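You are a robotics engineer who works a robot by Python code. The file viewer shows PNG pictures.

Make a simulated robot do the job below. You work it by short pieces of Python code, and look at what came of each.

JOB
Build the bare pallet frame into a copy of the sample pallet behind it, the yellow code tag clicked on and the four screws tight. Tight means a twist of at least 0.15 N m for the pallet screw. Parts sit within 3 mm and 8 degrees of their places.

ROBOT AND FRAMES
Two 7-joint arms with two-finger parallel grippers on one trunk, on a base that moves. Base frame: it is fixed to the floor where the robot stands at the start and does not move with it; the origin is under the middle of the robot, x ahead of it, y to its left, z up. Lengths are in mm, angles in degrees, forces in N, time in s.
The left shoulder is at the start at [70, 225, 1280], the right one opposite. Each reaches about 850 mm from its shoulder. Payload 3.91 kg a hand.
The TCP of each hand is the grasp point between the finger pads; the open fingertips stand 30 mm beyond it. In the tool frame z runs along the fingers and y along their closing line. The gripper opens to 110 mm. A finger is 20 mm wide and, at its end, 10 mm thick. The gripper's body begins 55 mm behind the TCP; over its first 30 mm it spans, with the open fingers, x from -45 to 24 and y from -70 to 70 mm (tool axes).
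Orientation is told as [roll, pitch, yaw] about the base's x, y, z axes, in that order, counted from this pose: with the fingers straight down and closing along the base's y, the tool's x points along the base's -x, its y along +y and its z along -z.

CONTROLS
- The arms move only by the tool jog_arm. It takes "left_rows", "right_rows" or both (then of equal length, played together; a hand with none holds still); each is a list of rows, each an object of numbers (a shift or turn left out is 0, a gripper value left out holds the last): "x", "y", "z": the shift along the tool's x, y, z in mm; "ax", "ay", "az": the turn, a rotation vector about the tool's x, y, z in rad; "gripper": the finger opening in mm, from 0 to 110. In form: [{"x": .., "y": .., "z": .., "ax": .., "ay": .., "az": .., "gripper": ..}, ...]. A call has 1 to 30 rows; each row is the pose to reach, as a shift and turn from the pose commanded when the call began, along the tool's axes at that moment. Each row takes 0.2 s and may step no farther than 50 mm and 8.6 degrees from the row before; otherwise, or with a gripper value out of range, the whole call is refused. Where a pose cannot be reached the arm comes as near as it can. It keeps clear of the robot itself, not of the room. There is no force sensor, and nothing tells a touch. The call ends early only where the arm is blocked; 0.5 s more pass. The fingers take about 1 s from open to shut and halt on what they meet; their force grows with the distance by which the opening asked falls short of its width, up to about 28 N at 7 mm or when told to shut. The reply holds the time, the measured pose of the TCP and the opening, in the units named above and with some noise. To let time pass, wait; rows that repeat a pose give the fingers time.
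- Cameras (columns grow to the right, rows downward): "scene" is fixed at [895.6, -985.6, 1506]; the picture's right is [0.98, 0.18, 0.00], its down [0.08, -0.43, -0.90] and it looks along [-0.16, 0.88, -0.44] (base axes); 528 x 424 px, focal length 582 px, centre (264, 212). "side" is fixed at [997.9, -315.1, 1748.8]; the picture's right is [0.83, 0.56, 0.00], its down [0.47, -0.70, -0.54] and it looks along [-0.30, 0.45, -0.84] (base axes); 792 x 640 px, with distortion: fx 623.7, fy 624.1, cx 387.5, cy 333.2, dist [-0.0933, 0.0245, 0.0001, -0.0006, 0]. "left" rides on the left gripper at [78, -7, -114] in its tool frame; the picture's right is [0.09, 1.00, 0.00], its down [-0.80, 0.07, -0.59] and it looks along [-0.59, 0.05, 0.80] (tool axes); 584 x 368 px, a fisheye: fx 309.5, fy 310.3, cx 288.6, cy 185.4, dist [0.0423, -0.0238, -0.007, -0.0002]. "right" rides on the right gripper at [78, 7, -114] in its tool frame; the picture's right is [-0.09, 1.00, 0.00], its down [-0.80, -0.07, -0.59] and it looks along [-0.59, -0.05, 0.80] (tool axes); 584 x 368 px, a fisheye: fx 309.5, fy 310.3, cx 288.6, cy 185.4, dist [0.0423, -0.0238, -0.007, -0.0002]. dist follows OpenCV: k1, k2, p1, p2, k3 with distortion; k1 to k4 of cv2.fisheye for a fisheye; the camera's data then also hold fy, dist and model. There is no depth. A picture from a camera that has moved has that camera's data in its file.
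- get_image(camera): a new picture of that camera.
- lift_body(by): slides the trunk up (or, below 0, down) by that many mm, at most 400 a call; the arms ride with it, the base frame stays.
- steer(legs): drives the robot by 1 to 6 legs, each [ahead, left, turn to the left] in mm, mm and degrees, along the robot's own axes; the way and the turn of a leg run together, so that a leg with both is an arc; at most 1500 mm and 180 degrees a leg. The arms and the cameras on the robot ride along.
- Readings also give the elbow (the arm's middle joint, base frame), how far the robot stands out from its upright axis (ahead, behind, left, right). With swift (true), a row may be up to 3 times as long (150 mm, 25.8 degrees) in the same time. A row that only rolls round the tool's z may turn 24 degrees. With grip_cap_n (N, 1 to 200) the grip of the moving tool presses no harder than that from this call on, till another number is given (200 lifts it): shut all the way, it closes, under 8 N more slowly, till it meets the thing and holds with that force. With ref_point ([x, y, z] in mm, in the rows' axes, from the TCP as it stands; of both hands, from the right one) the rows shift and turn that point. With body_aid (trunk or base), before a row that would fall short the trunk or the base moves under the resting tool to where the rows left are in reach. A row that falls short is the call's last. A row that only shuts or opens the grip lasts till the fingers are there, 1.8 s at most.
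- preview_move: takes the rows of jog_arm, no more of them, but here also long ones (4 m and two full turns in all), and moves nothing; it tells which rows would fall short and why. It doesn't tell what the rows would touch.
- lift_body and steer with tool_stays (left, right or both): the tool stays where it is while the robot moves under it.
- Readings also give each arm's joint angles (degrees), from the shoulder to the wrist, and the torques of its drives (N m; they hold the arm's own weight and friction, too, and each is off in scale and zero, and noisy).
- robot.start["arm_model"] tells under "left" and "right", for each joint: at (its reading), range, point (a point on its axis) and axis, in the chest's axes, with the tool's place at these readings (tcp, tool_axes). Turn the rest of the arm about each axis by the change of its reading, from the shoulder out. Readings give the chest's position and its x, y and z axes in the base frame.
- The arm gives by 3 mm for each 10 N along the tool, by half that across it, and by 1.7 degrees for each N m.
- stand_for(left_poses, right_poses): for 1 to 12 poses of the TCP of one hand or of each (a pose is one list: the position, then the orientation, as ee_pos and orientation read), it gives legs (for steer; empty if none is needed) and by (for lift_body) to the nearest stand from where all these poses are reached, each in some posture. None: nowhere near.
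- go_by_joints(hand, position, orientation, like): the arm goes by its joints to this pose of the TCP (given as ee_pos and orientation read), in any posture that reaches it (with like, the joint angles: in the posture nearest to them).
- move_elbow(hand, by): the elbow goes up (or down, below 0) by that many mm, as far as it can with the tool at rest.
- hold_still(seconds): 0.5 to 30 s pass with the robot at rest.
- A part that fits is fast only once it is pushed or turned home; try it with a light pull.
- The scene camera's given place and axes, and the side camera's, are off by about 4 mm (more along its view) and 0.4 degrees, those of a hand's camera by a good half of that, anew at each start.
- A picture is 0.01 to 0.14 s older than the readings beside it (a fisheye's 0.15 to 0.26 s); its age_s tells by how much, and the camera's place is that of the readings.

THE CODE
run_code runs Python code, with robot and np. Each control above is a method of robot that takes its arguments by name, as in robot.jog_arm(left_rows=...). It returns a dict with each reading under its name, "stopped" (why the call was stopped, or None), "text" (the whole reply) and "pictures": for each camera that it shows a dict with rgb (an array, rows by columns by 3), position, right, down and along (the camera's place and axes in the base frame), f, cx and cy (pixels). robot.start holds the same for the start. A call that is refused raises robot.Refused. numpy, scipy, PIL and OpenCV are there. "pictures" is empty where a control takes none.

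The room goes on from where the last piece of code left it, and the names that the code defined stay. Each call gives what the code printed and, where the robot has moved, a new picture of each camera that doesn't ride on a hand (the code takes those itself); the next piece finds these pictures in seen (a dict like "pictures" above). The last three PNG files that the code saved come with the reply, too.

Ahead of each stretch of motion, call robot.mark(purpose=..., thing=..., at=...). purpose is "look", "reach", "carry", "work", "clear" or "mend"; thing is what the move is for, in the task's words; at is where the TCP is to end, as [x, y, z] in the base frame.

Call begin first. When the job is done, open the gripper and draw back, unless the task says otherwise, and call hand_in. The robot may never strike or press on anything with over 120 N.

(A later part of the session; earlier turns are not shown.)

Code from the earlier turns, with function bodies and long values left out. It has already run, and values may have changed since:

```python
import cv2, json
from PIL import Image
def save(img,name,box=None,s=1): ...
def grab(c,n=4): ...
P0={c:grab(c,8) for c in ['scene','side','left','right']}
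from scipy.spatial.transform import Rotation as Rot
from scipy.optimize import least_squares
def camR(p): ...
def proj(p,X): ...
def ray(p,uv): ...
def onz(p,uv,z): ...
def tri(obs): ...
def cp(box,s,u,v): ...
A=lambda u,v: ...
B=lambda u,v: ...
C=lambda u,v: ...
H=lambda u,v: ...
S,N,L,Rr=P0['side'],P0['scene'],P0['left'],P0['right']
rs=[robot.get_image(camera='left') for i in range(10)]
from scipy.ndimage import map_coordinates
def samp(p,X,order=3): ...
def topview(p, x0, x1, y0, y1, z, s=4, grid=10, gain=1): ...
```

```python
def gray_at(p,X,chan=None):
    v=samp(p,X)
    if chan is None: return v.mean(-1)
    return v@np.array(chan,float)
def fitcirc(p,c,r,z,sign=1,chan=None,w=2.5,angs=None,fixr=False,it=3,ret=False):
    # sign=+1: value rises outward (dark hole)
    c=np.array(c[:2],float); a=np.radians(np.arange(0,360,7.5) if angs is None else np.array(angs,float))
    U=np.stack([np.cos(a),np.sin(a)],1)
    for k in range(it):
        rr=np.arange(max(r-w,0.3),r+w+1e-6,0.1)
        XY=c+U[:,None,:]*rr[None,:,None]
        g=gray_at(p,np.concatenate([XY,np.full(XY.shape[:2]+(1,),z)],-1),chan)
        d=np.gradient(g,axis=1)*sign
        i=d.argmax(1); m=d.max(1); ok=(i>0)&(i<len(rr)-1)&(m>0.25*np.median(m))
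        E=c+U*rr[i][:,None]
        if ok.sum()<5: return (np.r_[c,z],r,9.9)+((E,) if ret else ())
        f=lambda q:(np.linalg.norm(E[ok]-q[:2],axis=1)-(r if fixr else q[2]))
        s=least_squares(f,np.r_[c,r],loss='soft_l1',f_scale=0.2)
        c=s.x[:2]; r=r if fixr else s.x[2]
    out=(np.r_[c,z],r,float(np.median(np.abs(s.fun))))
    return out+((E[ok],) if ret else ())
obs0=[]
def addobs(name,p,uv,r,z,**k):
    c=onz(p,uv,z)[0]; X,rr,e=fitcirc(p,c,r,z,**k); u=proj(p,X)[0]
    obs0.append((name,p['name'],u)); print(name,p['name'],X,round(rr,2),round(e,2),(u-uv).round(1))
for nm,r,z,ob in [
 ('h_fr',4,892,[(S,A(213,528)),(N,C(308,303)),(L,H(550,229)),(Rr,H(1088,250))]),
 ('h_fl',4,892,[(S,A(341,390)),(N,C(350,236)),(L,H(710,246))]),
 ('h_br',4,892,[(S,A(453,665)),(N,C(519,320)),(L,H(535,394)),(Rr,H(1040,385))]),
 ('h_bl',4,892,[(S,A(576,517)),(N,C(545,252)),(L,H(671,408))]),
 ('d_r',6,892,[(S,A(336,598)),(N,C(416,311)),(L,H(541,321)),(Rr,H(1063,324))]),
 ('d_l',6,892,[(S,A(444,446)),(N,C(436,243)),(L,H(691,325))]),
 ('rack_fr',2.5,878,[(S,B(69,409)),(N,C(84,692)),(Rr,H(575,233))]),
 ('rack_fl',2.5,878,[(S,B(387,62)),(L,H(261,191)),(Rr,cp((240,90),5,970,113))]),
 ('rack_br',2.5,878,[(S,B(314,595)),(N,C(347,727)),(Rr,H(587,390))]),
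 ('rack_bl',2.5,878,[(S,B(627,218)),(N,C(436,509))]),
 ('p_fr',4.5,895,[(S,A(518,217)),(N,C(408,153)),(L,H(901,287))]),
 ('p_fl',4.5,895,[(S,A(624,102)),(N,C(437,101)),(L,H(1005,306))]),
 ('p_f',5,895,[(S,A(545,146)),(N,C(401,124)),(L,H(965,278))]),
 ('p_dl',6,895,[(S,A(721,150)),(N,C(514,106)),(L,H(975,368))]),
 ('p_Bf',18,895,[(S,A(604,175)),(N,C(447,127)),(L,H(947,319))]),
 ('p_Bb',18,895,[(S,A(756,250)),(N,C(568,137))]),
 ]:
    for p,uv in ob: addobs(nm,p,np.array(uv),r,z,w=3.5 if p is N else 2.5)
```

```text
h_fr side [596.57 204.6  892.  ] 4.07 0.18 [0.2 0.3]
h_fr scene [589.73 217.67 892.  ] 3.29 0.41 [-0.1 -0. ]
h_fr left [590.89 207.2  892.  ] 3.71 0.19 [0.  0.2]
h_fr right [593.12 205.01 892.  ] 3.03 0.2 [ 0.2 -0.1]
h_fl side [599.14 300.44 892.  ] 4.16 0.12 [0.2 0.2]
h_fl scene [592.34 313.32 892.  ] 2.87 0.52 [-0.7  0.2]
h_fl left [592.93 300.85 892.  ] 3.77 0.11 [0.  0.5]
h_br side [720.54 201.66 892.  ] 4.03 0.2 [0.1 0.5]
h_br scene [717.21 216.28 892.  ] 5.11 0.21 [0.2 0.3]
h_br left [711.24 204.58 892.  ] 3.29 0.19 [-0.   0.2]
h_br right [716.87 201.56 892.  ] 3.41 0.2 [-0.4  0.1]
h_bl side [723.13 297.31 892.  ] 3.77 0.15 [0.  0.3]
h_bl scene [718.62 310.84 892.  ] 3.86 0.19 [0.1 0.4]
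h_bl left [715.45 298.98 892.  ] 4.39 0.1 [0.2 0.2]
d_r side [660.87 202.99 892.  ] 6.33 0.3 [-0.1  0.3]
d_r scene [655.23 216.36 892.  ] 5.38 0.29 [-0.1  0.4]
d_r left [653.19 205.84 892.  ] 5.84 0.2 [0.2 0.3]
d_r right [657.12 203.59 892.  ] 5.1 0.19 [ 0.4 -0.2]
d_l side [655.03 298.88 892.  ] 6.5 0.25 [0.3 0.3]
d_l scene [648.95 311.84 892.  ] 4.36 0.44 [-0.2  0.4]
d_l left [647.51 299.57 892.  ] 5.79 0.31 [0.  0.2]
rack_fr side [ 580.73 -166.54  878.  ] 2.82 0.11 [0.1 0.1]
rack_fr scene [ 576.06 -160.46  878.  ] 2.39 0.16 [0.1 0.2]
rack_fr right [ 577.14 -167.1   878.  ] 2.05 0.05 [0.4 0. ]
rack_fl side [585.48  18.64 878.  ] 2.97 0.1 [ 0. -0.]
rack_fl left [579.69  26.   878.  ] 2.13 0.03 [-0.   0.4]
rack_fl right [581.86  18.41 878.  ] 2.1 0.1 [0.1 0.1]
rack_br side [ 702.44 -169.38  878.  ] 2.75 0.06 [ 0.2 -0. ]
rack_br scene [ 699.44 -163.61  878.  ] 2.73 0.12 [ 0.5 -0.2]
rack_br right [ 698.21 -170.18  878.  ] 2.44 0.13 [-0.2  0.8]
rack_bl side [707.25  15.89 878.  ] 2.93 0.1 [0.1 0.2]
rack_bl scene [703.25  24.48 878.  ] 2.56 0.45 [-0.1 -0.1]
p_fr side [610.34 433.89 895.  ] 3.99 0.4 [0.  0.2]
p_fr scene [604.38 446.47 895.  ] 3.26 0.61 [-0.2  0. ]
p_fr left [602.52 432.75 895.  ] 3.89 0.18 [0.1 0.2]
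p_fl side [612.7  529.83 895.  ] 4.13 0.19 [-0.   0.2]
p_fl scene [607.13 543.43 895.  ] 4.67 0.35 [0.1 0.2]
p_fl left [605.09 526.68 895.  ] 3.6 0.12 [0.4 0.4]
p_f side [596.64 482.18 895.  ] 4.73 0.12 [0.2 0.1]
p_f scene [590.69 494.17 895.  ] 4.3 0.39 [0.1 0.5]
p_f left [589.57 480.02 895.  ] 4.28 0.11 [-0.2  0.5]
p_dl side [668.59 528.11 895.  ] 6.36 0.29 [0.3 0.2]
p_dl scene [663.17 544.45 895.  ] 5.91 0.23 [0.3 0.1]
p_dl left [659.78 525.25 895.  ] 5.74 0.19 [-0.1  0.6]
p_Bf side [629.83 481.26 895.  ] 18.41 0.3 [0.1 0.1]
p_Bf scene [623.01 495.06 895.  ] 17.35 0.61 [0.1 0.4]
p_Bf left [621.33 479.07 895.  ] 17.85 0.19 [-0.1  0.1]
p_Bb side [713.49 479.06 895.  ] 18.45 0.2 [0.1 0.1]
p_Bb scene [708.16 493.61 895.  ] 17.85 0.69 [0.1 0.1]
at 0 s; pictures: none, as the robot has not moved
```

```python
def adj(p,d):
    q=dict(p); R=camR(p); R2=Rot.from_rotvec(np.radians(d[3:6])).as_matrix()@R
    q['right'],q['down'],q['along']=R2; q['position']=p['position']+R.T@d[:3]; return q
names=sorted({o[0] for o in obs0}); cams=['side','scene','left','right']
X0=np.array([tri([(P0[c],u) for n,c,u in obs0 if n==nm])[0] for nm in names])
grp={'h':[i for i,n in enumerate(names) if n[0] in 'hd'],'r':[i for i,n in enumerate(names) if n[0]=='r'],'p':[i for i,n in enumerate(names) if n[0]=='p']}
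def res(v):
    D=v[:24].reshape(4,6); X=v[24:].reshape(-1,3); Q={c:adj(P0[c],D[i]) for i,c in enumerate(cams)}
    r=[(proj(Q[c],X[names.index(n)])[0]-u)/(0.3 if c=='scene' else .2) for n,c,u in obs0]
    r+=[D[0]/[3,3,5,.3,.3,.3],D[1]/[3,3,5,.3,.3,.3],D[2]/[1.8,1.8,2.5,.2,.2,.2],D[3]/[1.8,1.8,2.5,.2,.2,.2]]
    for g in grp.values(): r.append((X[g,2]-X[g,2].mean())/0.1)
    return np.concatenate(r)
s=least_squares(res,np.r_[np.zeros(24),X0.ravel()],loss='soft_l1')
D0=s.x[:24].reshape(4,6); print(D0, np.sqrt(np.mean(s.fun**2)))
W=dict(zip(names,s.x[24:].reshape(-1,3)))
for n in names: print(n,W[n])
S,N,L,Rr=[adj(P0[c],D0[i]) for i,c in enumerate(cams)]
for nm,ob in {
 'rol1':[(S,A(587,833)),(N,C(655,383))],'rol2':[(S,A(749,646)),(N,C(691,293))],'rol3':[(S,A(985,516)),(N,C(791,217))],'rol4':[(S,A(1013,318)),(N,C(741,146))],
 'tag':[(S,A(72,676)),(N,C(251,399)),(L,cp((180,50),5,125,222))],
 'white':[(S,B(314,755)),(N,C(413,785)),(Rr,cp((240,90),5,124,653))],'orange':[(S,B(527,885)),(N,C(622,797))],
 'tab_fl':[(S,(477,127)),(N,C(389,47))],'tab_bl':[(S,(751.5,255)),(N,C(1200,106))],'tab_fr':[(S,(133,488)),(N,(112,358)),(Rr,H(380,142))],
 'stud_fr':[(S,A(128,549)),(N,C(254,329)),(L,cp((180,50),5,373,194))],
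 'stud_fl':[(S,A(323,339)),(N,C(317,225)),(L,cp((180,50),5,996,272))],
 'stud_br':[(S,A(472,748)),(N,C(556,354)),(L,cp((180,50),5,343,785))],
 'stud_bl':[(S,A(657,514)),(N,C(592,248))],
 'stud_tag':[(S,A(187,486)),(N,C(273,296)),(L,cp((180,50),5,555,219))],
 'fr_corner':[(S,A(100,571)),(N,C(235,350)),(L,cp((180,50),5,335,137))],
 'fr_corner_br':[(S,A(480,790)),(N,C(574,380))],
 'blk_top':[(S,B(294,170)),(N,C(192,510)),(Rr,cp((240,90),5,738,206))],
 'brass_top':[(S,B(214,283)),(N,C(161,591)),(Rr,cp((240,90),5,524,192))],
 'dowel_top':[(S,B(299,333)),(N,C(255,582)),(Rr,cp((240,90),5,526,383))],
 'screw_top':[(S,B(399,414)),(N,C(350,610)),(Rr,cp((240,90),5,512,502))],
 'key_end':[(S,B(917,538)),(N,C(753,583))],'key_short':[(S,B(843,794)),(N,C(802,704))],
 's_screw':[(S,cp((460,290),5,700,678)),(N,C(1115,329))],
 's_plate':[(S,cp((460,290),5,735,805)),(N,C(1168,369))],
 's_tab':[(S,cp((460,290),5,836,340)),(N,C(1084,204))],
 's_blk':[(S,cp((460,290),5,625,525)),(N,C(1040,273))],
 's_brass':[(S,cp((460,290),5,809,570)),(N,C(1131,284))],
 's_dowel':[(S,cp((460,290),5,519,561)),(N,C(999,308))],
 's_white':[(S,cp((460,290),5,456,364)),(N,C(914,262))],
 's_rol':[(S,cp((460,290),5,722,822)),(N,C(1164,388))],
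 }.items():
    print(nm,*tri(ob))
for z in (150,250,350): print(z,onz(S,[(247,362),(237,325),(181,316)],z))
print(robot.stand_for(left_poses=[[800,540,900,0,0,0],[830,410,900,0,0,0],[590,-150,900,0,0,0],[690,-150,900,0,0,0],[570,180,900,0,0,0],[670,480,920,0,0,-90]])['text'])
```

```text
[[-1.31 -0.55 -1.54  0.04 -0.02  0.11]
 [ 0.03  5.14  1.04  0.12 -0.03 -0.02]
 [ 0.01  2.4  -4.81  0.08  0.18  0.17]
 [ 0.42 -0.93  2.04  0.1   0.03  0.09]] 0.5399775852259311
d_l [652.43 300.61 888.69]
d_r [658.5  204.44 888.71]
h_bl [721.45 299.7  888.71]
h_br [718.59 203.11 888.69]
h_fl [596.32 301.88 888.7 ]
h_fr [594.24 205.77 888.73]
p_Bb [710.53 483.87 889.77]
p_Bf [626.07 485.8  889.76]
p_dl [665.4  533.17 889.78]
p_f [593.12 486.57 889.78]
p_fl [609.12 534.57 889.77]
p_fr [606.73 438.11 889.77]
rack_bl [705.55  16.42 874.37]
rack_br [ 701.   -170.03  874.36]
rack_fl [583.32  19.08 874.37]
rack_fr [ 578.85 -167.21  874.38]
rol1 [802.26 174.64 872.14] [array([-0.1, -0.1]), array([0.1, 0. ])]
rol2 [812.31 294.19 871.71] [array([-0.2, -0.1]), array([0.1, 0. ])]
rol3 [866.69 415.34 873.01] [array([-0., -0.]), array([0., 0.])]
rol4 [826.29 531.5  872.47] [array([-0., -0.]), array([0., 0.])]
tag [581.09 118.68 870.76] [array([-0.1,  0. ]), array([-0.,  0.]), array([0.1, 0.1])]
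white [ 739.15 -215.65  881.72] [array([-0.2, -0.3]), array([-0.1,  0.4]), array([0.2, 0.4])]
orange [ 826.93 -209.22  883.39] [array([-0.1, -0.1]), array([0.2, 0.1])]
tab_fl [539.08 708.66 862.61] [array([-0.3, -0.3]), array([0.2, 0.1])]
tab_bl [1154.31  694.88  861.63] [array([0.1, 0.1]), array([-0.1, -0. ])]
tab_fr [ 513.45 -281.11  855.73] [array([-0.7, -0.8]), array([0.5, 0.6]), array([0.1, 0.4])]
stud_fr [566.81 180.08 882.34] [array([ 0.1, -0. ]), array([-0.2,  0.1]), array([-0. ,  0.3])]
stud_fl [569.96 327.57 883.06] [array([ 0.3, -0. ]), array([-0.1, -0.1]), array([-0.3, -0.2])]
stud_br [744.55 176.7  883.37] [array([-0.2, -0.2]), array([-0.2,  0.4]), array([0.2, 0.7])]
stud_bl [747.01 326.52 881.77] [array([-0.1, -0.1]), array([0.1, 0. ])]
stud_tag [568.39 221.86 883.81] [array([ 0.1, -0.1]), array([ 0.1, -0. ]), array([-0.2, -0.3])]
fr_corner [557.65 169.89 872.07] [array([-0.2, -0.5]), array([-0.2,  0.4]), array([0.1, 0.9])]
fr_corner_br [756.5  166.04 874.55] [array([0.2, 0.2]), array([-0.2, -0.1])]
blk_top [595.48 -49.01 899.87] [array([-0.3,  0.1]), array([-0.5,  0.6]), array([1.1, 1. ])]
brass_top [594.82 -99.36 886.2 ] [array([-0.3, -0. ]), array([-0.1,  0.2]), array([0.4, 0.4])]
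dowel_top [ 641.1  -100.35  898.3 ] [array([0.1, 0.6]), array([-0.2, -0.2]), array([ 0.3, -0.1])]
screw_top [ 687.06 -101.56  887.93] [array([-0.3,  0. ]), array([0. , 0.2]), array([0.4, 0.3])]
key_end [869.73 -30.98 878.9 ] [array([0.1, 0.1]), array([-0.1, -0. ])]
key_short [ 897.61 -122.51  877.3 ] [array([-0., -0.]), array([0., 0.])]
s_screw [1045.48  157.54  937.2 ] [array([0.2, 0.2]), array([-0.2, -0. ])]
s_plate [1070.97  131.38  929.38] [array([0.4, 0.3]), array([-0.4, -0.1])]
s_tab [1033.62  268.95  959.86] [array([0.2, 0.1]), array([-0.1, -0. ])]
s_blk [1005.86  178.36  956.85] [array([-0., -0.]), array([0., 0.])]
s_brass [1057.42  204.46  942.12] [array([-0.2, -0.1]), array([0.2, 0. ])]
s_dowel [985.   158.33 943.86] [array([-0., -0.]), array([0., 0.])]
s_white [940.28 207.32 944.27] [array([-0.1, -0.1]), array([0.1, 0. ])]
s_rol [1070.58  130.44  918.55] [array([0.2, 0.2]), array([-0.2, -0. ])]
150 [[ 133.72  216.66  150.  ]
 [  20.71  299.24  150.  ]
 [-148.91  225.06  150.  ]]
250 [[187.67 183.37 250.  ]
 [ 81.71 260.79 250.  ]
 [-77.3  191.25 250.  ]]
350 [[241.61 150.07 350.  ]
 [142.72 222.33 350.  ]
 [ -5.7  157.43 350.  ]]
legs: [[300.0, 0.0, 0.0], [0.0, 0.0, -15.0]]
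by: 0.0
at 0 s; pictures: scene, side
```

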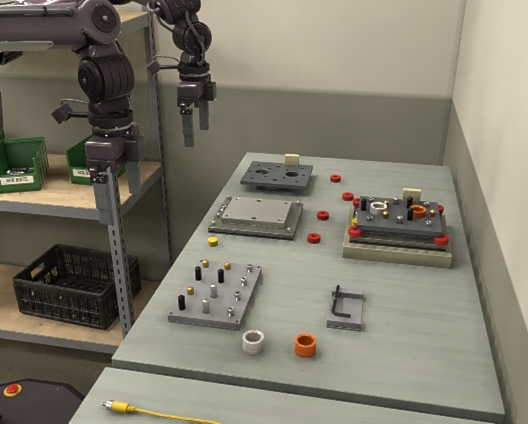

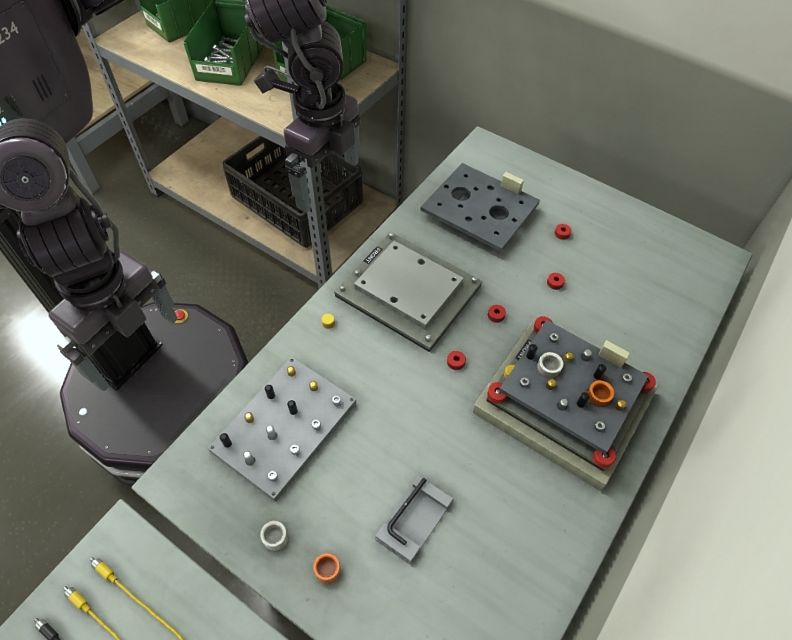

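```python
AM=robot.start['arm_model']
def fk(h,q):
    m=AM[h]; T=np.eye(4); pts=[]
    for i in range(7):
        a=np.array(m['axis'][i]); a=a/np.linalg.norm(a); p=np.array(m['point'][i])
        pts.append(T[:3,:3]@p+T[:3,3])
        R=Rot.from_rotvec(a*np.radians(q[i]-m['at'][i])).as_matrix()
        M=np.eye(4); M[:3,:3]=R; M[:3,3]=p-R@p; T=T@M
    return T[:3,:3]@np.array(m['tcp'])+T[:3,3], T[:3,:3]@np.array(m['tool_axes']).T, pts
R0=np.diag([-1.,1,-1])
def oriR(o): return Rot.from_euler('xyz',o,degrees=True).as_matrix()@R0
def Rori(R): return Rot.from_matrix(R@R0.T).as_euler('xyz',degrees=True)
def ik(h,p,R,q0,base=(0,0,0),cz=1279.3):
    Rb=Rot.from_euler('z',base[2],degrees=True).as_matrix()
    pl=Rb.T@(np.array(p)-[base[0],base[1],cz])-[7,0,0]; Rl=Rb.T@R
    rg=np.array(AM[h]['range']); q0=np.clip(q0,rg[:,0]+1e-3,rg[:,1]-1e-3)
    def f(q):
        a,b,_=fk(h,q); return np.r_[a-pl,Rot.from_matrix(b@Rl.T).as_rotvec()*300,(q-q0)*0.002]
    s=least_squares(f,q0,bounds=(rg[:,0],rg[:,1]),max_nfev=60)
    return s.x,np.linalg.norm(s.fun[:6])
tl=[(802,175,892),(812,294,892),(867,415,892),(867,415,950),(826,531,892),(826,531,950),(581,119,892),(567,180,905),(567,180,990),(570,328,990),(668,485,912),(595,-150,905),(595,-150,990),(690,-150,905),(739,-215,900),(827,-209,900)]
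for base in [(260,0,0),(290,0,0),(290,60,0)]:
    print(base)
    for p in tl:
        q,e=ik('left',p,oriR([0,0,0]),np.array([70,30,-70,80,-50,20,120.]),base)
        print('  L',p,q.round(0),round(e,1))
base=(280,40,0)
for p in [(595,-150,905),(690,0,905),(739,-215,900),(827,-209,900),(596,302,930),(721,300,930),(721,300,980),(870,-70,910)]:
    q,e=ik('right',p,oriR([0,0,0]),np.array([70,30,-70,80,-50,20,120.]),base); print('  R',p,q.round(0),round(e,1))
```

```text
(260, 0, 0)
  L (802, 175, 892) [ 79.  30. -97.  73. -76.  -5. 133.] 0.0
  L (812, 294, 892) [ 77.  42. -93.  69. -76.  -5. 117.] 0.0
  L (867, 415, 892) [  81.   31. -108.   30.  -72.   15.   92.] 0.0
  L (867, 415, 950) [  88.   36. -105.   37.  -78.   12.   93.] 0.0
  L (826, 531, 892) [  81.   36. -122.   22.  -67.   31.   84.] 0.0
  L (826, 531, 950) [  88.   42. -112.   27.  -77.   20.   78.] 0.0
  L (581, 119, 892) [ 70.  40. -95. 121. -82. -22. 170.] 0.0
  L (567, 180, 905) [ 67.  54. -91. 129. -82. -22. 163.] 0.0
  L (567, 180, 990) [ 92.  56. -99. 138. -84.  -4. 172.] 1.6
  L (570, 328, 990) [-21. 101.  10. 135. -75.  -0. 138.] 0.0
  L (668, 485, 912) [ 65.  81. -81.  90. -75.  -4.  99.] 0.0
  L (595, -150, 905) [ 70. -13. -93.  72. -84. -17. 172.] 25.6
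  L (595, -150, 990) [ 88. -15. -95.  73. -84.   4. 172.] 54.9
  L (690, -150, 905) [ 77. -17. -97.  56. -81.  -8. 163.] 0.0
  L (739, -215, 900) [ 70. -23. -82.  38. -79. -23. 147.] 42.1
  L (827, -209, 900) [ 54. -23. -35.  32. -57. -70.  96.] 67.5
(290, 0, 0)
  L (802, 175, 892) [ 78.  34. -96.  82. -76.  -8. 137.] 0.0
  L (812, 294, 892) [ 76.  47. -93.  79. -76.  -6. 121.] 0.0
  L (867, 415, 892) [  80.   42. -100.   48.  -73.    5.   97.] 0.0
  L (867, 415, 950) [  87.   45. -100.   53.  -79.    5.   98.] 0.0
  L (826, 531, 892) [  80.   50. -104.   39.  -71.   12.   82.] 0.0
  L (826, 531, 950) [ 86.  54. -99.  44. -79.   7.  82.] 0.0
  L (581, 119, 892) [ 65.  42. -93. 125. -84. -26. 172.] 6.3
  L (567, 180, 905) [ 66.  56. -93. 134. -83. -25. 167.] 0.0
  L (567, 180, 990) [ 90.  60. -98. 143. -84.  -6. 172.] 12.4
  L (570, 328, 990) [ 58.  93. -66. 140. -84.  -4. 136.] 0.0
  L (668, 485, 912) [ 62.  86. -80.  97. -72.  -4. 100.] 0.0
  L (595, -150, 905) [ 67. -13. -92.  75. -84. -20. 172.] 41.8
  L (595, -150, 990) [ 86. -15. -95.  75. -84.   3. 172.] 73.2
  L (690, -150, 905) [ 77. -15. -97.  64. -81. -10. 169.] 0.0
  L (739, -215, 900) [ 70. -23. -85.  43. -81. -21. 153.] 32.9
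  L (827, -209, 900) [ 57. -23. -43.  31. -68. -63. 112.] 58.3
(290, 60, 0)
  L (802, 175, 892) [ 79.  26. -97.  79. -77.  -8. 143.] 0.0
  L (812, 294, 892) [ 78.  41. -96.  80. -75.  -6. 129.] 0.0
  L (867, 415, 892) [ 79.  41. -97.  56. -74.   1. 105.] 0.0
  L (867, 415, 950) [ 87.  43. -99.  61. -79.   4. 108.] 0.0
  L (826, 531, 892) [ 78.  53. -96.  55. -73.   3.  92.] 0.0
  L (826, 531, 950) [ 83.  56. -93.  59. -81.   1.  93.] 0.0
  L (581, 119, 892) [ 62.  32. -91. 118. -84. -26. 172.] 26.6
  L (567, 180, 905) [ 65.  44. -92. 129. -84. -25. 172.] 15.6
  L (567, 180, 990) [ 82.  51. -92. 137. -84.  -6. 172.] 43.1
  L (570, 328, 990) [  99.   80. -107.  144.  -84.   -5.  153.] 0.0
  L (668, 485, 912) [ 63.  83. -80. 105. -74.  -7. 110.] 0.0
  L (595, -150, 905) [ 66. -23. -91.  63. -84. -22. 172.] 28.1
  L (595, -150, 990) [ 83. -23. -92.  66. -84.  -1. 172.] 61.0
  L (690, -150, 905) [ 70. -23. -87.  51. -84. -21. 162.] 17.8
  L (739, -215, 900) [ 68. -23. -83.  46. -76. -25. 152.] 75.0
  L (827, -209, 900) [ 59. -23. -56.  34. -68. -50. 122.] 97.6
  R (595, -150, 905) [ 68.  56. -91. 128. -82. -22. 160.] 0.0
  R (690, 0, 905) [ 76.  21. -95.  98. -82. -14. 166.] 0.0
  R (739, -215, 900) [ 77.  53. -94.  98. -76. -10. 134.] 0.0
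  R (827, -209, 900) [ 80.  39. -96.  73. -76.  -4. 125.] 0.0
  R (596, 302, 930) [ 67. -23. -86.  64. -84. -23. 172.] 52.5
  R (721, 300, 930) [ 75. -23. -88.  49. -79. -16. 159.] 61.4
  R (721, 300, 980) [ 85. -23. -91.  53. -80.  -4. 166.] 59.6
  R (870, -70, 910) [ 82.  13. -98.  53. -77.   0. 130.] 0.0
at 0 s; pictures: none, as the robot has not moved
```

```python
def fkf(h,q):
    m=AM[h]; R=np.eye(3); t=np.zeros(3); P_=[];Z=[]
    for i in range(7):
        a=AX[h][i]; p=PT[h][i]; P_.append(R@p+t); Z.append(R@a)
        th=np.radians(q[i]-m['at'][i]); K=KK[h][i]; Ri=np.eye(3)+np.sin(th)*K+(1-np.cos(th))*K@K
        t=R@(p-Ri@p)+t; R=R@Ri
    e=R@np.array(m['tcp'])+t; Z=np.array(Z)
    J=np.vstack([np.cross(Z,e-np.array(P_)).T,Z.T*300])*np.pi/180
    return e,R@np.array(m['tool_axes']).T,J,P_
AX={h:[np.array(a)/np.linalg.norm(a) for a in AM[h]['axis']] for h in AM}; PT={h:np.array(AM[h]['point']) for h in AM}
KK={h:[np.array([[0,-a[2],a[1]],[a[2],0,-a[0]],[-a[1],a[0],0]]) for a in AX[h]] for h in AM}
def ik2(h,p,R,q0,base,cz=1279.3,marg=0):
    Rb=Rot.from_euler('z',base[2],degrees=True).as_matrix()
    pl=Rb.T@(np.array(p)-[base[0],base[1],cz])-[7,0,0]; Rl=Rb.T@R
    rg=np.array(AM[h]['range'])+[marg,-marg]; q=np.clip(q0,rg[:,0],rg[:,1]).astype(float)
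    for it in range(40):
        e,Re,J,_=fkf(h,q); r=np.r_[pl-e,cv2.Rodrigues(Rl@Re.T)[0].ravel()*300]
        if np.linalg.norm(r)<.3: break
        act=np.ones(7,bool)
        for k in range(4):
            Ja=J*act; dq=Ja.T@np.linalg.solve(Ja@Ja.T+0.05*np.eye(6),r)
            bad=((q<=rg[:,0]+1e-6)&(dq<0))|((q>=rg[:,1]-1e-6)&(dq>0))
            if not bad.any(): break
            act&=~bad
        dq*=min(1,20/np.abs(dq).max()); q=np.clip(q+dq,rg[:,0],rg[:,1])
    return q,np.linalg.norm(r)
qs=np.array([75,40,-95,80,-76,-5,100.])
T1=[(802,175,892,0),(812,294,892,0),(867,415,892,0),(867,415,950,0),(826,531,892,0),(826,531,950,0),(581,119,892,-30),(568,222,905,0),(568,222,950,0),(567,180,950,-45),(570,328,950,0),(668,485,912,-90),(657,252,980,-90)]
T2=[(595,-150,905,-60),(595,-150,970,-60),(690,-150,905,-60),(690,-150,970,-60),(594,205,935,0),(594,205,935,-270),(596,302,935,0),(721,300,935,0),(596,302,980,-60),(594,205,980,-60)]
T3=[(739,-215,900,-60),(827,-209,900,-60),(827,-209,970,-60)]
out=[]
for bx in (220,250,280,310):
  for by in (-160,-120,-80,-40,0,40):
    for hd in (0,-10,-20,-30):
        b=(bx,by,hd)
        e=[sum(ik2('left',t[:3],oriR([0,0,t[3]]),qs+[0,0,0,0,0,0,t[3]+40],b,marg=2)[1]>1 for t in T) for T in (T1,T2,T3)]
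        out.append((sum(e),e,b))
out.sort(key=lambda a:a[0])
for o in out[:25]: print(o)
```

```text
(np.int64(0), [np.int64(0), np.int64(0), np.int64(0)], (220, -80, -30))
(np.int64(0), [np.int64(0), np.int64(0), np.int64(0)], (220, -40, -20))
(np.int64(1), [np.int64(1), np.int64(0), np.int64(0)], (220, -40, -30))
(np.int64(1), [np.int64(1), np.int64(0), np.int64(0)], (250, -120, -30))
(np.int64(1), [np.int64(1), np.int64(0), np.int64(0)], (250, -80, -20))
(np.int64(1), [np.int64(1), np.int64(0), np.int64(0)], (280, -120, -20))
(np.int64(1), [np.int64(1), np.int64(0), np.int64(0)], (280, -80, -10))
(np.int64(1), [np.int64(1), np.int64(0), np.int64(0)], (310, -160, -20))
(np.int64(2), [np.int64(2), np.int64(0), np.int64(0)], (220, -120, -30))
(np.int64(2), [np.int64(2), np.int64(0), np.int64(0)], (220, -80, -20))
(np.int64(2), [np.int64(0), np.int64(0), np.int64(2)], (220, 0, -20))
(np.int64(2), [np.int64(0), np.int64(0), np.int64(2)], (220, 40, -20))
(np.int64(2), [np.int64(2), np.int64(0), np.int64(0)], (250, -160, -30))
(np.int64(2), [np.int64(2), np.int64(0), np.int64(0)], (250, -120, -10))
(np.int64(2), [np.int64(2), np.int64(0), np.int64(0)], (250, -120, -20))
(np.int64(2), [np.int64(1), np.int64(1), np.int64(0)], (250, -80, -30))
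(np.int64(2), [np.int64(0), np.int64(0), np.int64(2)], (250, -40, -10))
(np.int64(2), [np.int64(2), np.int64(0), np.int64(0)], (280, -160, -10))
(np.int64(2), [np.int64(2), np.int64(0), np.int64(0)], (280, -160, -20))
(np.int64(2), [np.int64(2), np.int64(0), np.int64(0)], (280, -120, 0))
(np.int64(2), [np.int64(2), np.int64(0), np.int64(0)], (280, -120, -10))
(np.int64(2), [np.int64(1), np.int64(1), np.int64(0)], (280, -120, -30))
(np.int64(2), [np.int64(2), np.int64(0), np.int64(0)], (310, -160, 0))
(np.int64(2), [np.int64(2), np.int64(0), np.int64(0)], (310, -160, -10))
(np.int64(2), [np.int64(2), np.int64(0), np.int64(0)], (310, -120, 0))
at 0 s; pictures: none, as the robot has not moved
```

```python
robot.mark(purpose='reach',thing='red roller',at=[787,-15,1105])
r=robot.steer(legs=[[226,0,-20]])
print(r['text'])
def show_cam(r,p):
    R=oriR(r['left_orientation']); print('cam in tool',R.T@(p['position']-r['left_ee_pos']),(camR(p)@R).round(4).tolist())
p=grab('left',3); show_cam(r,p); show_cam(robot.start,P0['left'])
VIEWS=[(P0['left'],robot.start),(p,r)]
save(p['rgb'],'l.png',None,2)
```

```text
time_s: 2.8
left_ee_pos: [791.0, -14.2, 1104.3]
left_orientation: [0.1, 0.0, -19.8]
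left_width: 109.8
left_joint angles: [117.7, 38.1, -113.6, 91.0, -83.8, 21.2, 139.6]
left_joint torques: [17.5, -0.73, 8.76, -3.0, -0.02, -0.14, -0.07]
left_elbow: [632.5, 233.5, 1387.5]
right_ee_pos: [640.3, -358.4, 1107.3]
right_orientation: [0.0, 0.1, -20.0]
right_width: 110.3
right_joint angles: [116.5, 33.6, -109.1, 96.1, -83.8, 21.2, 150.0]
right_joint torques: [17.07, 0.21, 9.32, -2.44, -0.13, -0.11, -0.16]
right_elbow: [383.3, -493.5, 1390.5]
trunk travel left (down, up): [-775.0, 165.0]
robot x, y, heading: [220.1, -39.0, -20.0]
stands out: [578.0, 265.0, 474.0, 450.0]
chest position: [227.0, -39.3, 1278.7]
chest axes: [[0.9402, -0.3406, -0.005], [0.3406, 0.9402, -0.0002], [0.0047, -0.0015, 1.0]]
cam in tool [  78.79   -6.8  -115.11] [[0.0852, 0.9964, 0.0016], [-0.8001, 0.0694, -0.5958], [-0.5938, 0.0495, 0.8031]]
cam in tool [  76.3   -7.1 -112.8] [[0.0869, 0.9962, -0.0006], [-0.8011, 0.0695, -0.5945], [-0.5922, 0.0522, 0.8041]]
at 3 s; pictures: scene, side, l.png
```

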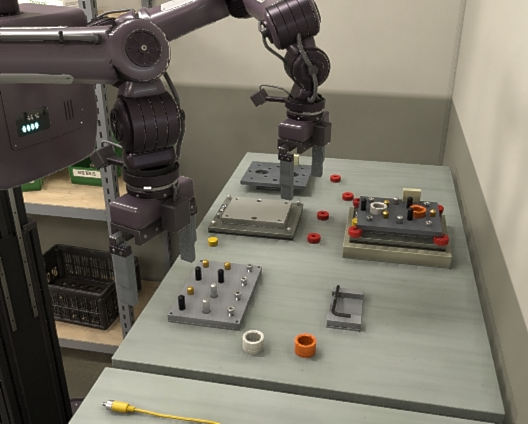

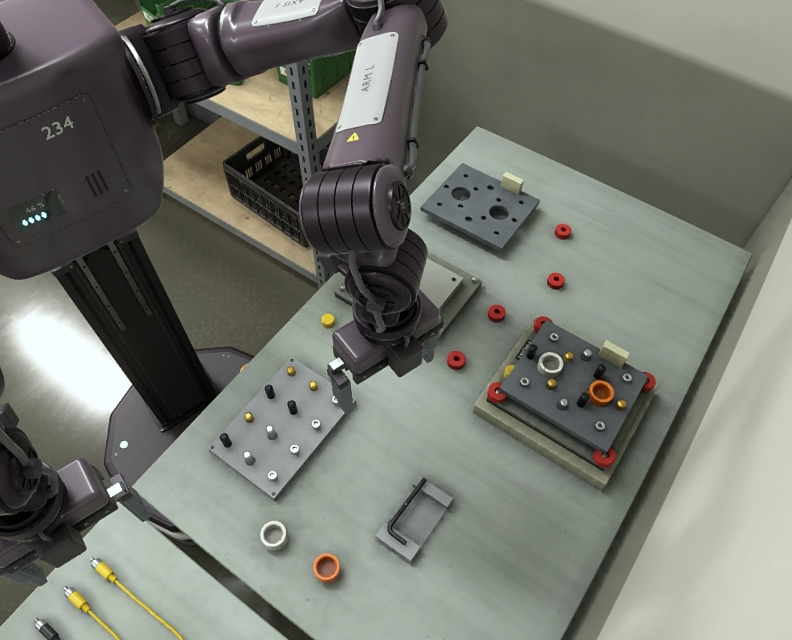

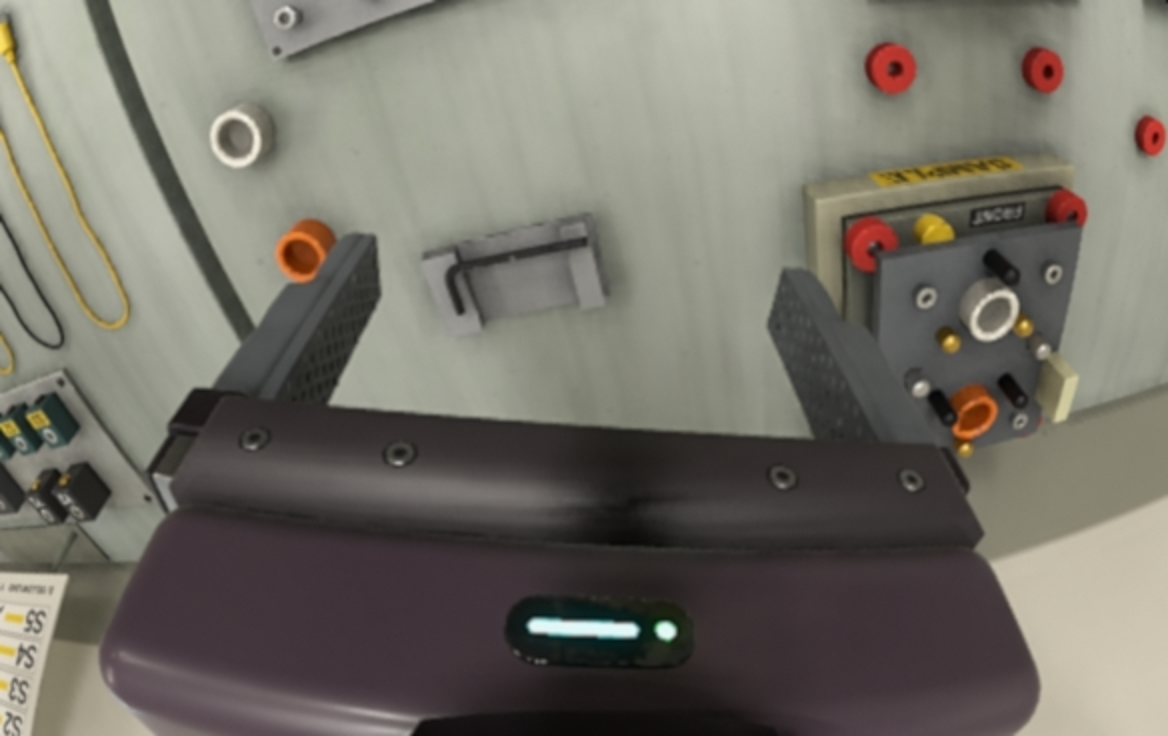

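```python
pr=grab('right',1)
for a,b in [(P0['left'],P0['right']),(p,pr)]:
    print(camR(a)@(b['position']-a['position']), np.degrees(Rot.from_matrix(camR(a)@camR(b).T).as_rotvec()).round(3))
    print(a['position'],a['right'].tolist(),a['down'].tolist(),a['along'].tolist())
print({k:v for k,v in r.items() if k not in('text','pictures')})
ca,sa=np.cos(np.radians(5)),np.sin(np.radians(5)); st=0.5945; ct=np.sqrt(1-st*st)
RM=np.array([[sa,ca,0],[-ct*ca,ct*sa,-st],[-st*ca,st*sa,ct]]); PM=np.array([78.0,-6.8,-114.])
def toolpose(p):
    R=camR(p).T@RM; return p['position']-R@PM,R
for a in (P0['left'],p):
    t,R=toolpose(a); print(t,Rori(R))
def toolcam(d=np.zeros(6)):
    q=dict(P0['left']); q['position']=PM.copy(); q['right'],q['down'],q['along']=RM; return adj(q,d)
tc=toolcam()
im=np.array(Image.fromarray(p['rgb']).resize((584*6,368*6),Image.BICUBIC))
for y in (-55,55,-65,65):
    for x in (-10,10):
        u=proj(tc,[x,y,30])[0]*6; cv2.circle(im,tuple(int(v) for v in u),3,(255,0,0),-1)
save(np.hstack([im[600:1300,600:1250],im[700:1400,2200:2850]]),'a.png')
save(p['rgb'],'b.png',(395,65,555,235),6)
```

```text
[-359.6   -40.97  -34.68] [ 0.02 -6.01  8.04]
[ 448.6  210.1 1218.4] [-0.08689999999999999, 0.9962, 0.0006] [0.801, 0.0695, 0.5945] [0.5922, 0.05220000000000001, -0.8041]
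[-358.51  -41.89  -33.76] [ 0.21 -5.99  8.02]
[ 714.5    5.9 1219.4] [0.2573, 0.9663, 0.0002] [0.7760000000000001, -0.2067, 0.5959] [0.5759, -0.1533, -0.803]
{'stopped': None, 'time_s': 2.8, 'left_ee_pos': [791.0, -14.2, 1104.3], 'left_orientation': [0.1, 0.0, -19.8], 'left_width': 109.8, 'left_joint angles': [117.7, 38.1, -113.6, 91.0, -83.8, 21.2, 139.6], 'left_joint torques': [17.5, -0.73, 8.76, -3.0, -0.02, -0.14, -0.07], 'left_elbow': [632.5, 233.5, 1387.5], 'right_ee_pos': [640.3, -358.4, 1107.3], 'right_orientation': [0.0, 0.1, -20.0], 'right_width': 110.3, 'right_joint angles': [116.5, 33.6, -109.1, 96.1, -83.8, 21.2, 150.0], 'right_joint torques': [17.07, 0.21, 9.32, -2.44, -0.13, -0.11, -0.16], 'right_elbow': [383.3, -493.5, 1390.5], 'trunk travel left (down, up)': [-775.0, 165.0], 'robot x, y, heading': [220.1, -39.0, -20.0], 'stands out': [578.0, 265.0, 474.0, 450.0], 'chest position': [227.0, -39.3, 1278.7], 'chest axes': [[0.9402, -0.3406, -0.005], [0.3406, 0.9402, -0.0002], [0.0047, -0.0015, 1.0]]}
[ 526.6   216.95 1104.4 ] [ 0.04  0.   -0.01]
[ 790.35  -14.31 1105.54] [  0.02  -0.1  -19.91]
at 3 s; pictures: a.png, b.png
```

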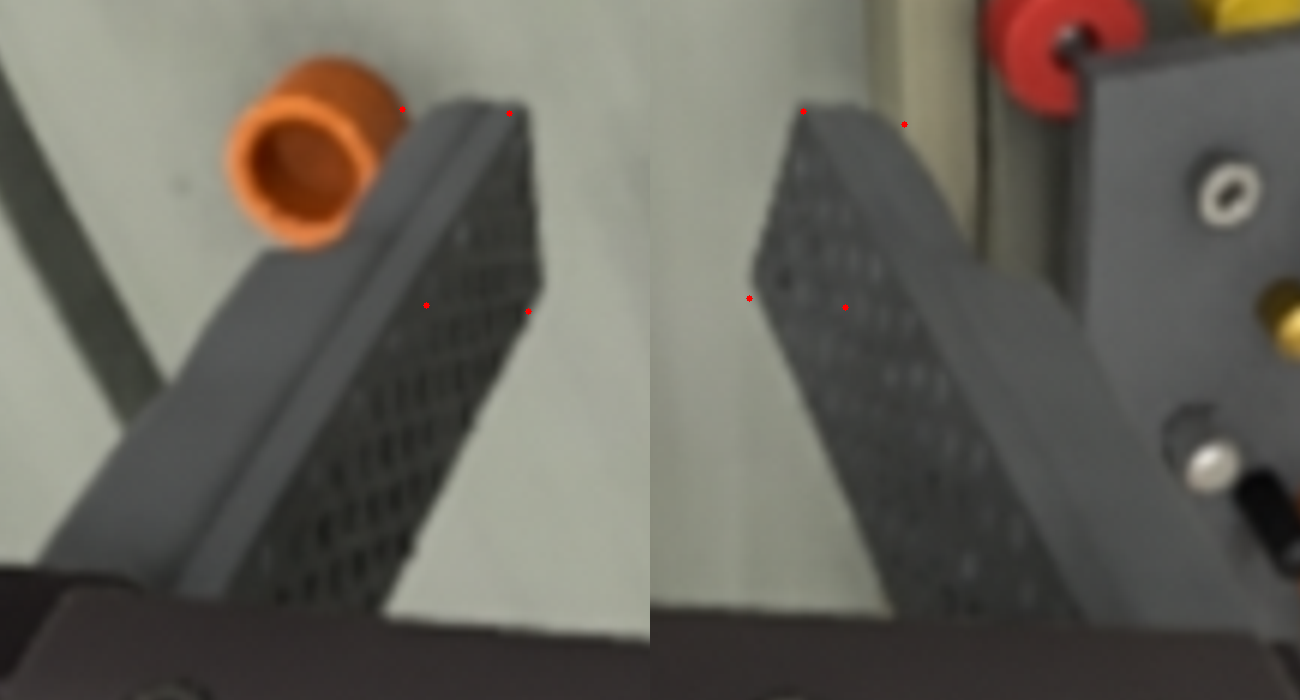

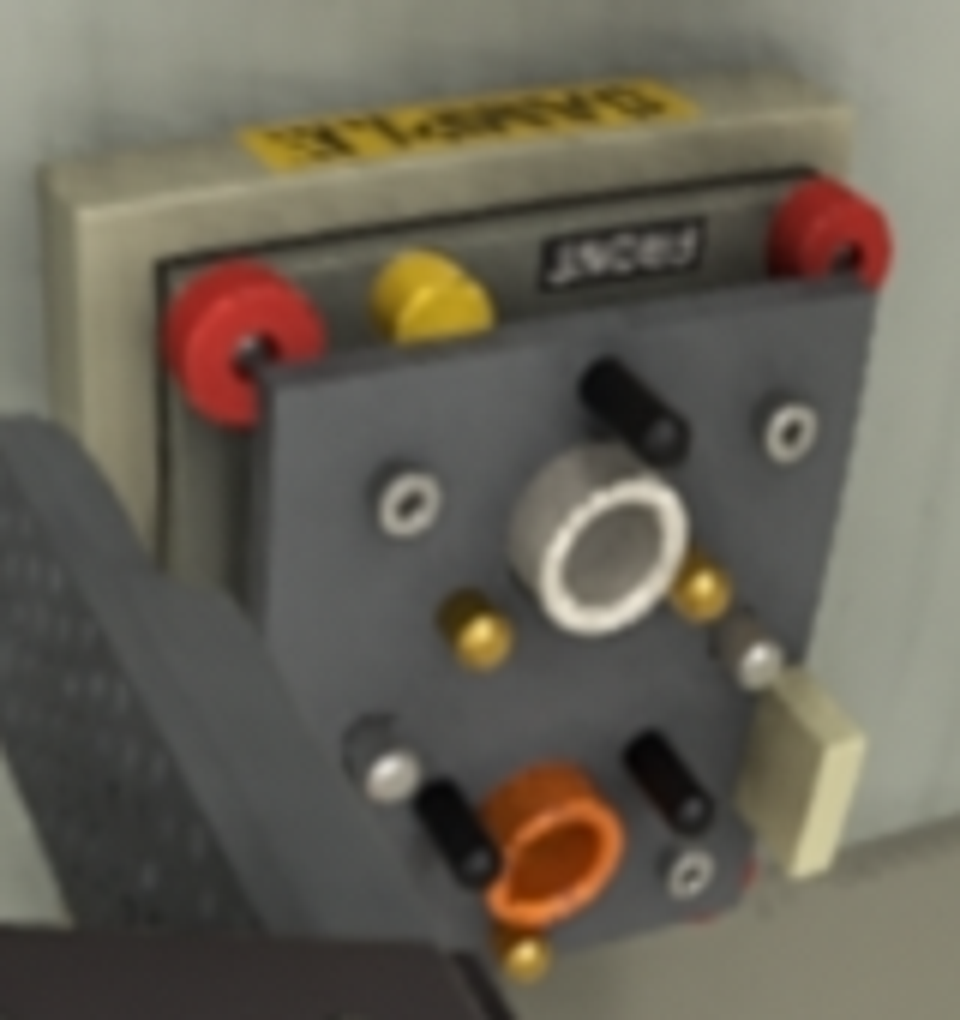

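```python
CMD={'p':np.array([790.6,-14.3,1105.]),'R':oriR([0,0,-19.93]),'yaw':-19.93,'g':110.}
LOG=[]
def send(poses,grips,**k):
    p0,Rc=CMD['p'],CMD['R']; rows=[]
    for (pp,RR),g in zip(poses,grips):
        d=Rc.T@(np.array(pp)-p0); a=Rot.from_matrix(Rc.T@RR).as_rotvec()
        rows.append(dict(x=float(d[0]),y=float(d[1]),z=float(d[2]),ax=float(a[0]),ay=float(a[1]),az=float(a[2]),gripper=float(g)))
    if k.pop('preview',False): return robot.preview_move(left_rows=rows)
    r=robot.jog_arm(left_rows=rows,**k)
    CMD['p']=np.array(poses[-1][0],float); CMD['R']=poses[-1][1]; CMD['g']=float(grips[-1])
    global LAST; LAST=r; LOG.append((dict(CMD),{a:b for a,b in r.items() if a not in('pictures','text')}))
    if r['stopped']: print('STOPPED',r['stopped'],r['text'])
    return r
def rep(r=None):
    r=r or LAST
    print('t %.1f'%r['time_s'],'cmd',CMD['p'],round(CMD['yaw'],1),'meas',r['left_ee_pos'],r['left_orientation'],'w',r['left_width'],'\n  q',r['left_joint angles'],'tau',r['left_joint torques'],'chest',r['chest position'])
TILT=np.zeros(2)
def yawR(y): return Rot.from_rotvec(np.radians([TILT[0],TILT[1],0])).as_matrix()@oriR([0,0,y])
def plan(wps,yaw=None,g=None,v=42,rad=30,gspan=(0,.7),yspan=(0,1),nmin=2):
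    pts=[CMD['p']]+[np.array(w,float) for w in wps]; path=[pts[0]]
    for i in range(1,len(pts)-1):
        a,b,c=pts[i-1:i+2]; la=np.linalg.norm(b-a); lc=np.linalg.norm(c-b)
        ra=min(rad,la*.5); rc=min(rad,lc*.5); s0=b+(a-b)/max(la,1e-9)*ra; s1=b+(c-b)/max(lc,1e-9)*rc
        path+=[(1-t)**2*s0+2*t*(1-t)*b+t*t*s1 for t in np.linspace(0,1,9)]
    path.append(pts[-1]); path=np.array(path); sl=np.r_[0,np.cumsum(np.linalg.norm(np.diff(path,axis=0),axis=1)+1e-9)]
    y0=CMD['yaw']; y1=y0 if yaw is None else yaw; g0=CMD['g']; g1=g0 if g is None else g
    n=max(nmin,int(np.ceil(sl[-1]/v)))
    while True:
        t=np.arange(1,n+1)/n; ta=min(.5,2./n)
        e=np.where(t<ta,t*t/(2*ta),np.where(t>1-ta,1-ta-(1-t)**2/(2*ta),t-ta/2))/(1-ta)
        ey=np.clip((e-yspan[0])/(yspan[1]-yspan[0]),0,1)
        if np.diff(np.r_[0,e]).max()*sl[-1]<=v and np.diff(np.r_[0,ey]).max()*abs(y1-y0)<=8.0: break
        n+=1
    P_=np.stack([np.interp(e*sl[-1],sl,path[:,i]) for i in range(3)],1)
    eg=np.clip((t-gspan[0])/(gspan[1]-gspan[0]),0,1)
    return [(P_[i],yawR(y0+(y1-y0)*ey[i])) for i in range(n)],list(g0+(g1-g0)*eg),y1
def move(wps,yaw=None,g=None,preview=False,kw={},**k):
    poses,gs,y1=plan(wps,yaw,g,**k)
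    if preview: return print(len(poses),send(poses[:30],gs[:30],preview=True)['text'])
    assert len(poses)<=30
    r=send(poses,gs,**kw); CMD['yaw']=y1; return r
def snap(n=4):
    p=grab('left',n); p['r']={a:b for a,b in LAST.items() if a not in('pictures','text')}; p['cmd']=dict(CMD); VW.append(p); return p
VW=[]
for pp,rr in VIEWS:
    pp['r']=rr; VW.append(pp)
move([[802,174.6,1000],[802,174.6,935]],yaw=-10,g=50,preview=True)
robot.mark(purpose='reach',thing='red roller',at=[802,175,893])
move([[800,165,990],[802,174.6,935]],yaw=-10,g=50,rad=50); rep()
p=snap(); print(toolpose(p)[0],Rori(toolpose(p)[1])); save(p['rgb'],'l.png',None,2)
```

```text
9 every row is in reach
t 5.7 cmd [802.  174.6 935. ] -10 meas [798.5, 174.0, 934.9] [-0.2, 0.1, -10.1] w 50.1 
  q [107.2, 63.4, -128.2, 93.0, -66.7, 6.6, 128.2] tau [14.2, -1.81, 8.34, -1.25, 0.08, -0.11, -0.12] chest [227.2, -39.5, 1279.2]
[799.64 174.18 934.31] [ -0.35   0.11 -10.09]
at 6 s; pictures: scene, side, l.png
```

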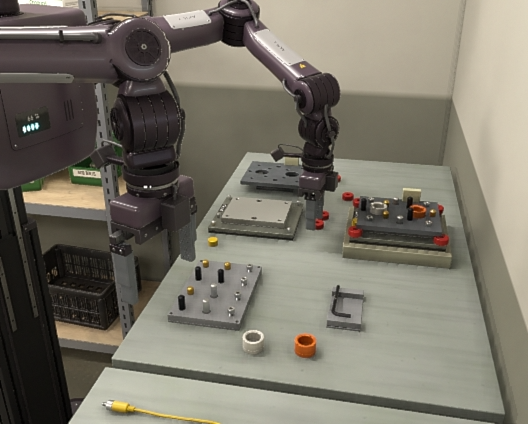

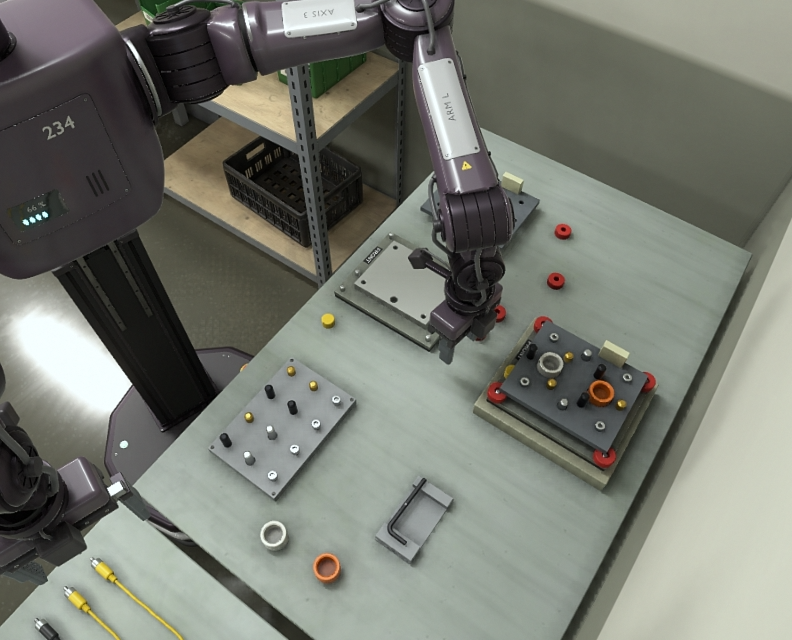

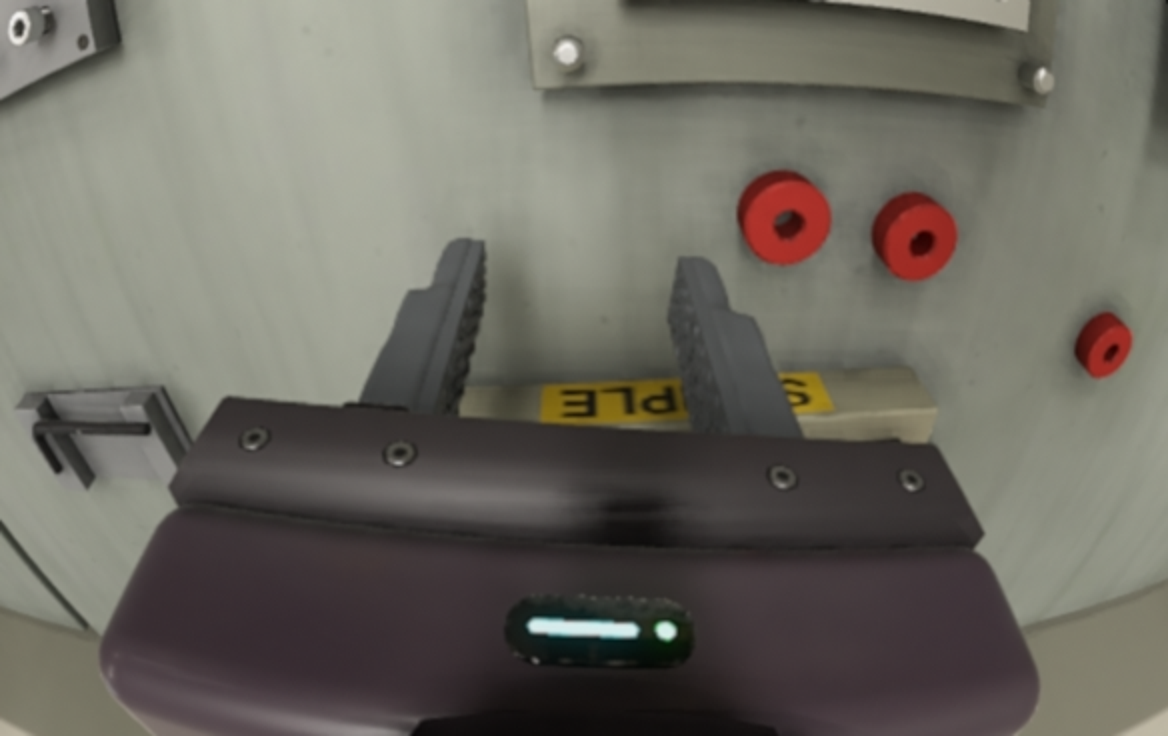

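```python
s1=grab('side',6); n1=grab('scene',6)
d=np.abs(s1['rgb'].astype(int)-P0['side']['rgb']).max(-1)
save(np.clip(d*3,0,255).astype(np.uint8),'a.png',(180,130,700,600),2)
save(p['rgb'],'b.png',(250,0,584,200),4)
for uv in [(789,222),(921,241),(1111,352)]: print(onz(p,H(*uv),872))
for uv in [(895,68),(1046,71),(1153,137)]: print('before',onz(VW[1],H(*uv),872))
print(onz(p,H(567,52),884),onz(p,H(1044,81),884))
print(LAST['text'])
```

```text
[[799.19 240.67 872.  ]]
[[807.06 289.48 872.  ]]
[[861.05 409.42 872.  ]]
before [[800.38 173.72 872.  ]]
before [[810.79 290.37 872.  ]]
before [[864.7  411.22 872.  ]]
[[742.3  176.42 884.  ]] [[746.34 320.28 884.  ]]
time_s: 5.7
left_ee_pos: [798.5, 174.0, 934.9]
left_orientation: [-0.2, 0.1, -10.1]
left_width: 50.1
left_joint angles: [107.2, 63.4, -128.2, 93.0, -66.7, 6.6, 128.2]
left_joint torques: [14.2, -1.81, 8.34, -1.25, 0.08, -0.11, -0.12]
left_elbow: [590.4, 346.7, 1310.3]
right_ee_pos: [641.3, -357.6, 1107.0]
right_orientation: [-0.1, 0.1, -20.0]
right_width: 110.3
right_joint angles: [116.6, 33.5, -109.1, 95.9, -83.9, 21.3, 149.8]
right_joint torques: [16.71, -0.15, 9.03, -2.56, -0.06, -0.06, -0.17]
right_elbow: [381.9, -496.5, 1390.1]
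left joints allow a turn about the tool's z of: [300.0, -40.0]
trunk travel left (down, up): [-775.0, 165.0]
robot x, y, heading: [220.1, -39.0, -20.0]
stands out: [554.0, 265.0, 561.0, 449.0]
chest position: [227.2, -39.5, 1279.2]
chest axes: [[0.9402, -0.3405, -0.0043], [0.3405, 0.9403, -0.001], [0.0043, -0.0005, 1.0]]
at 6 s; pictures: a.png, b.png
```

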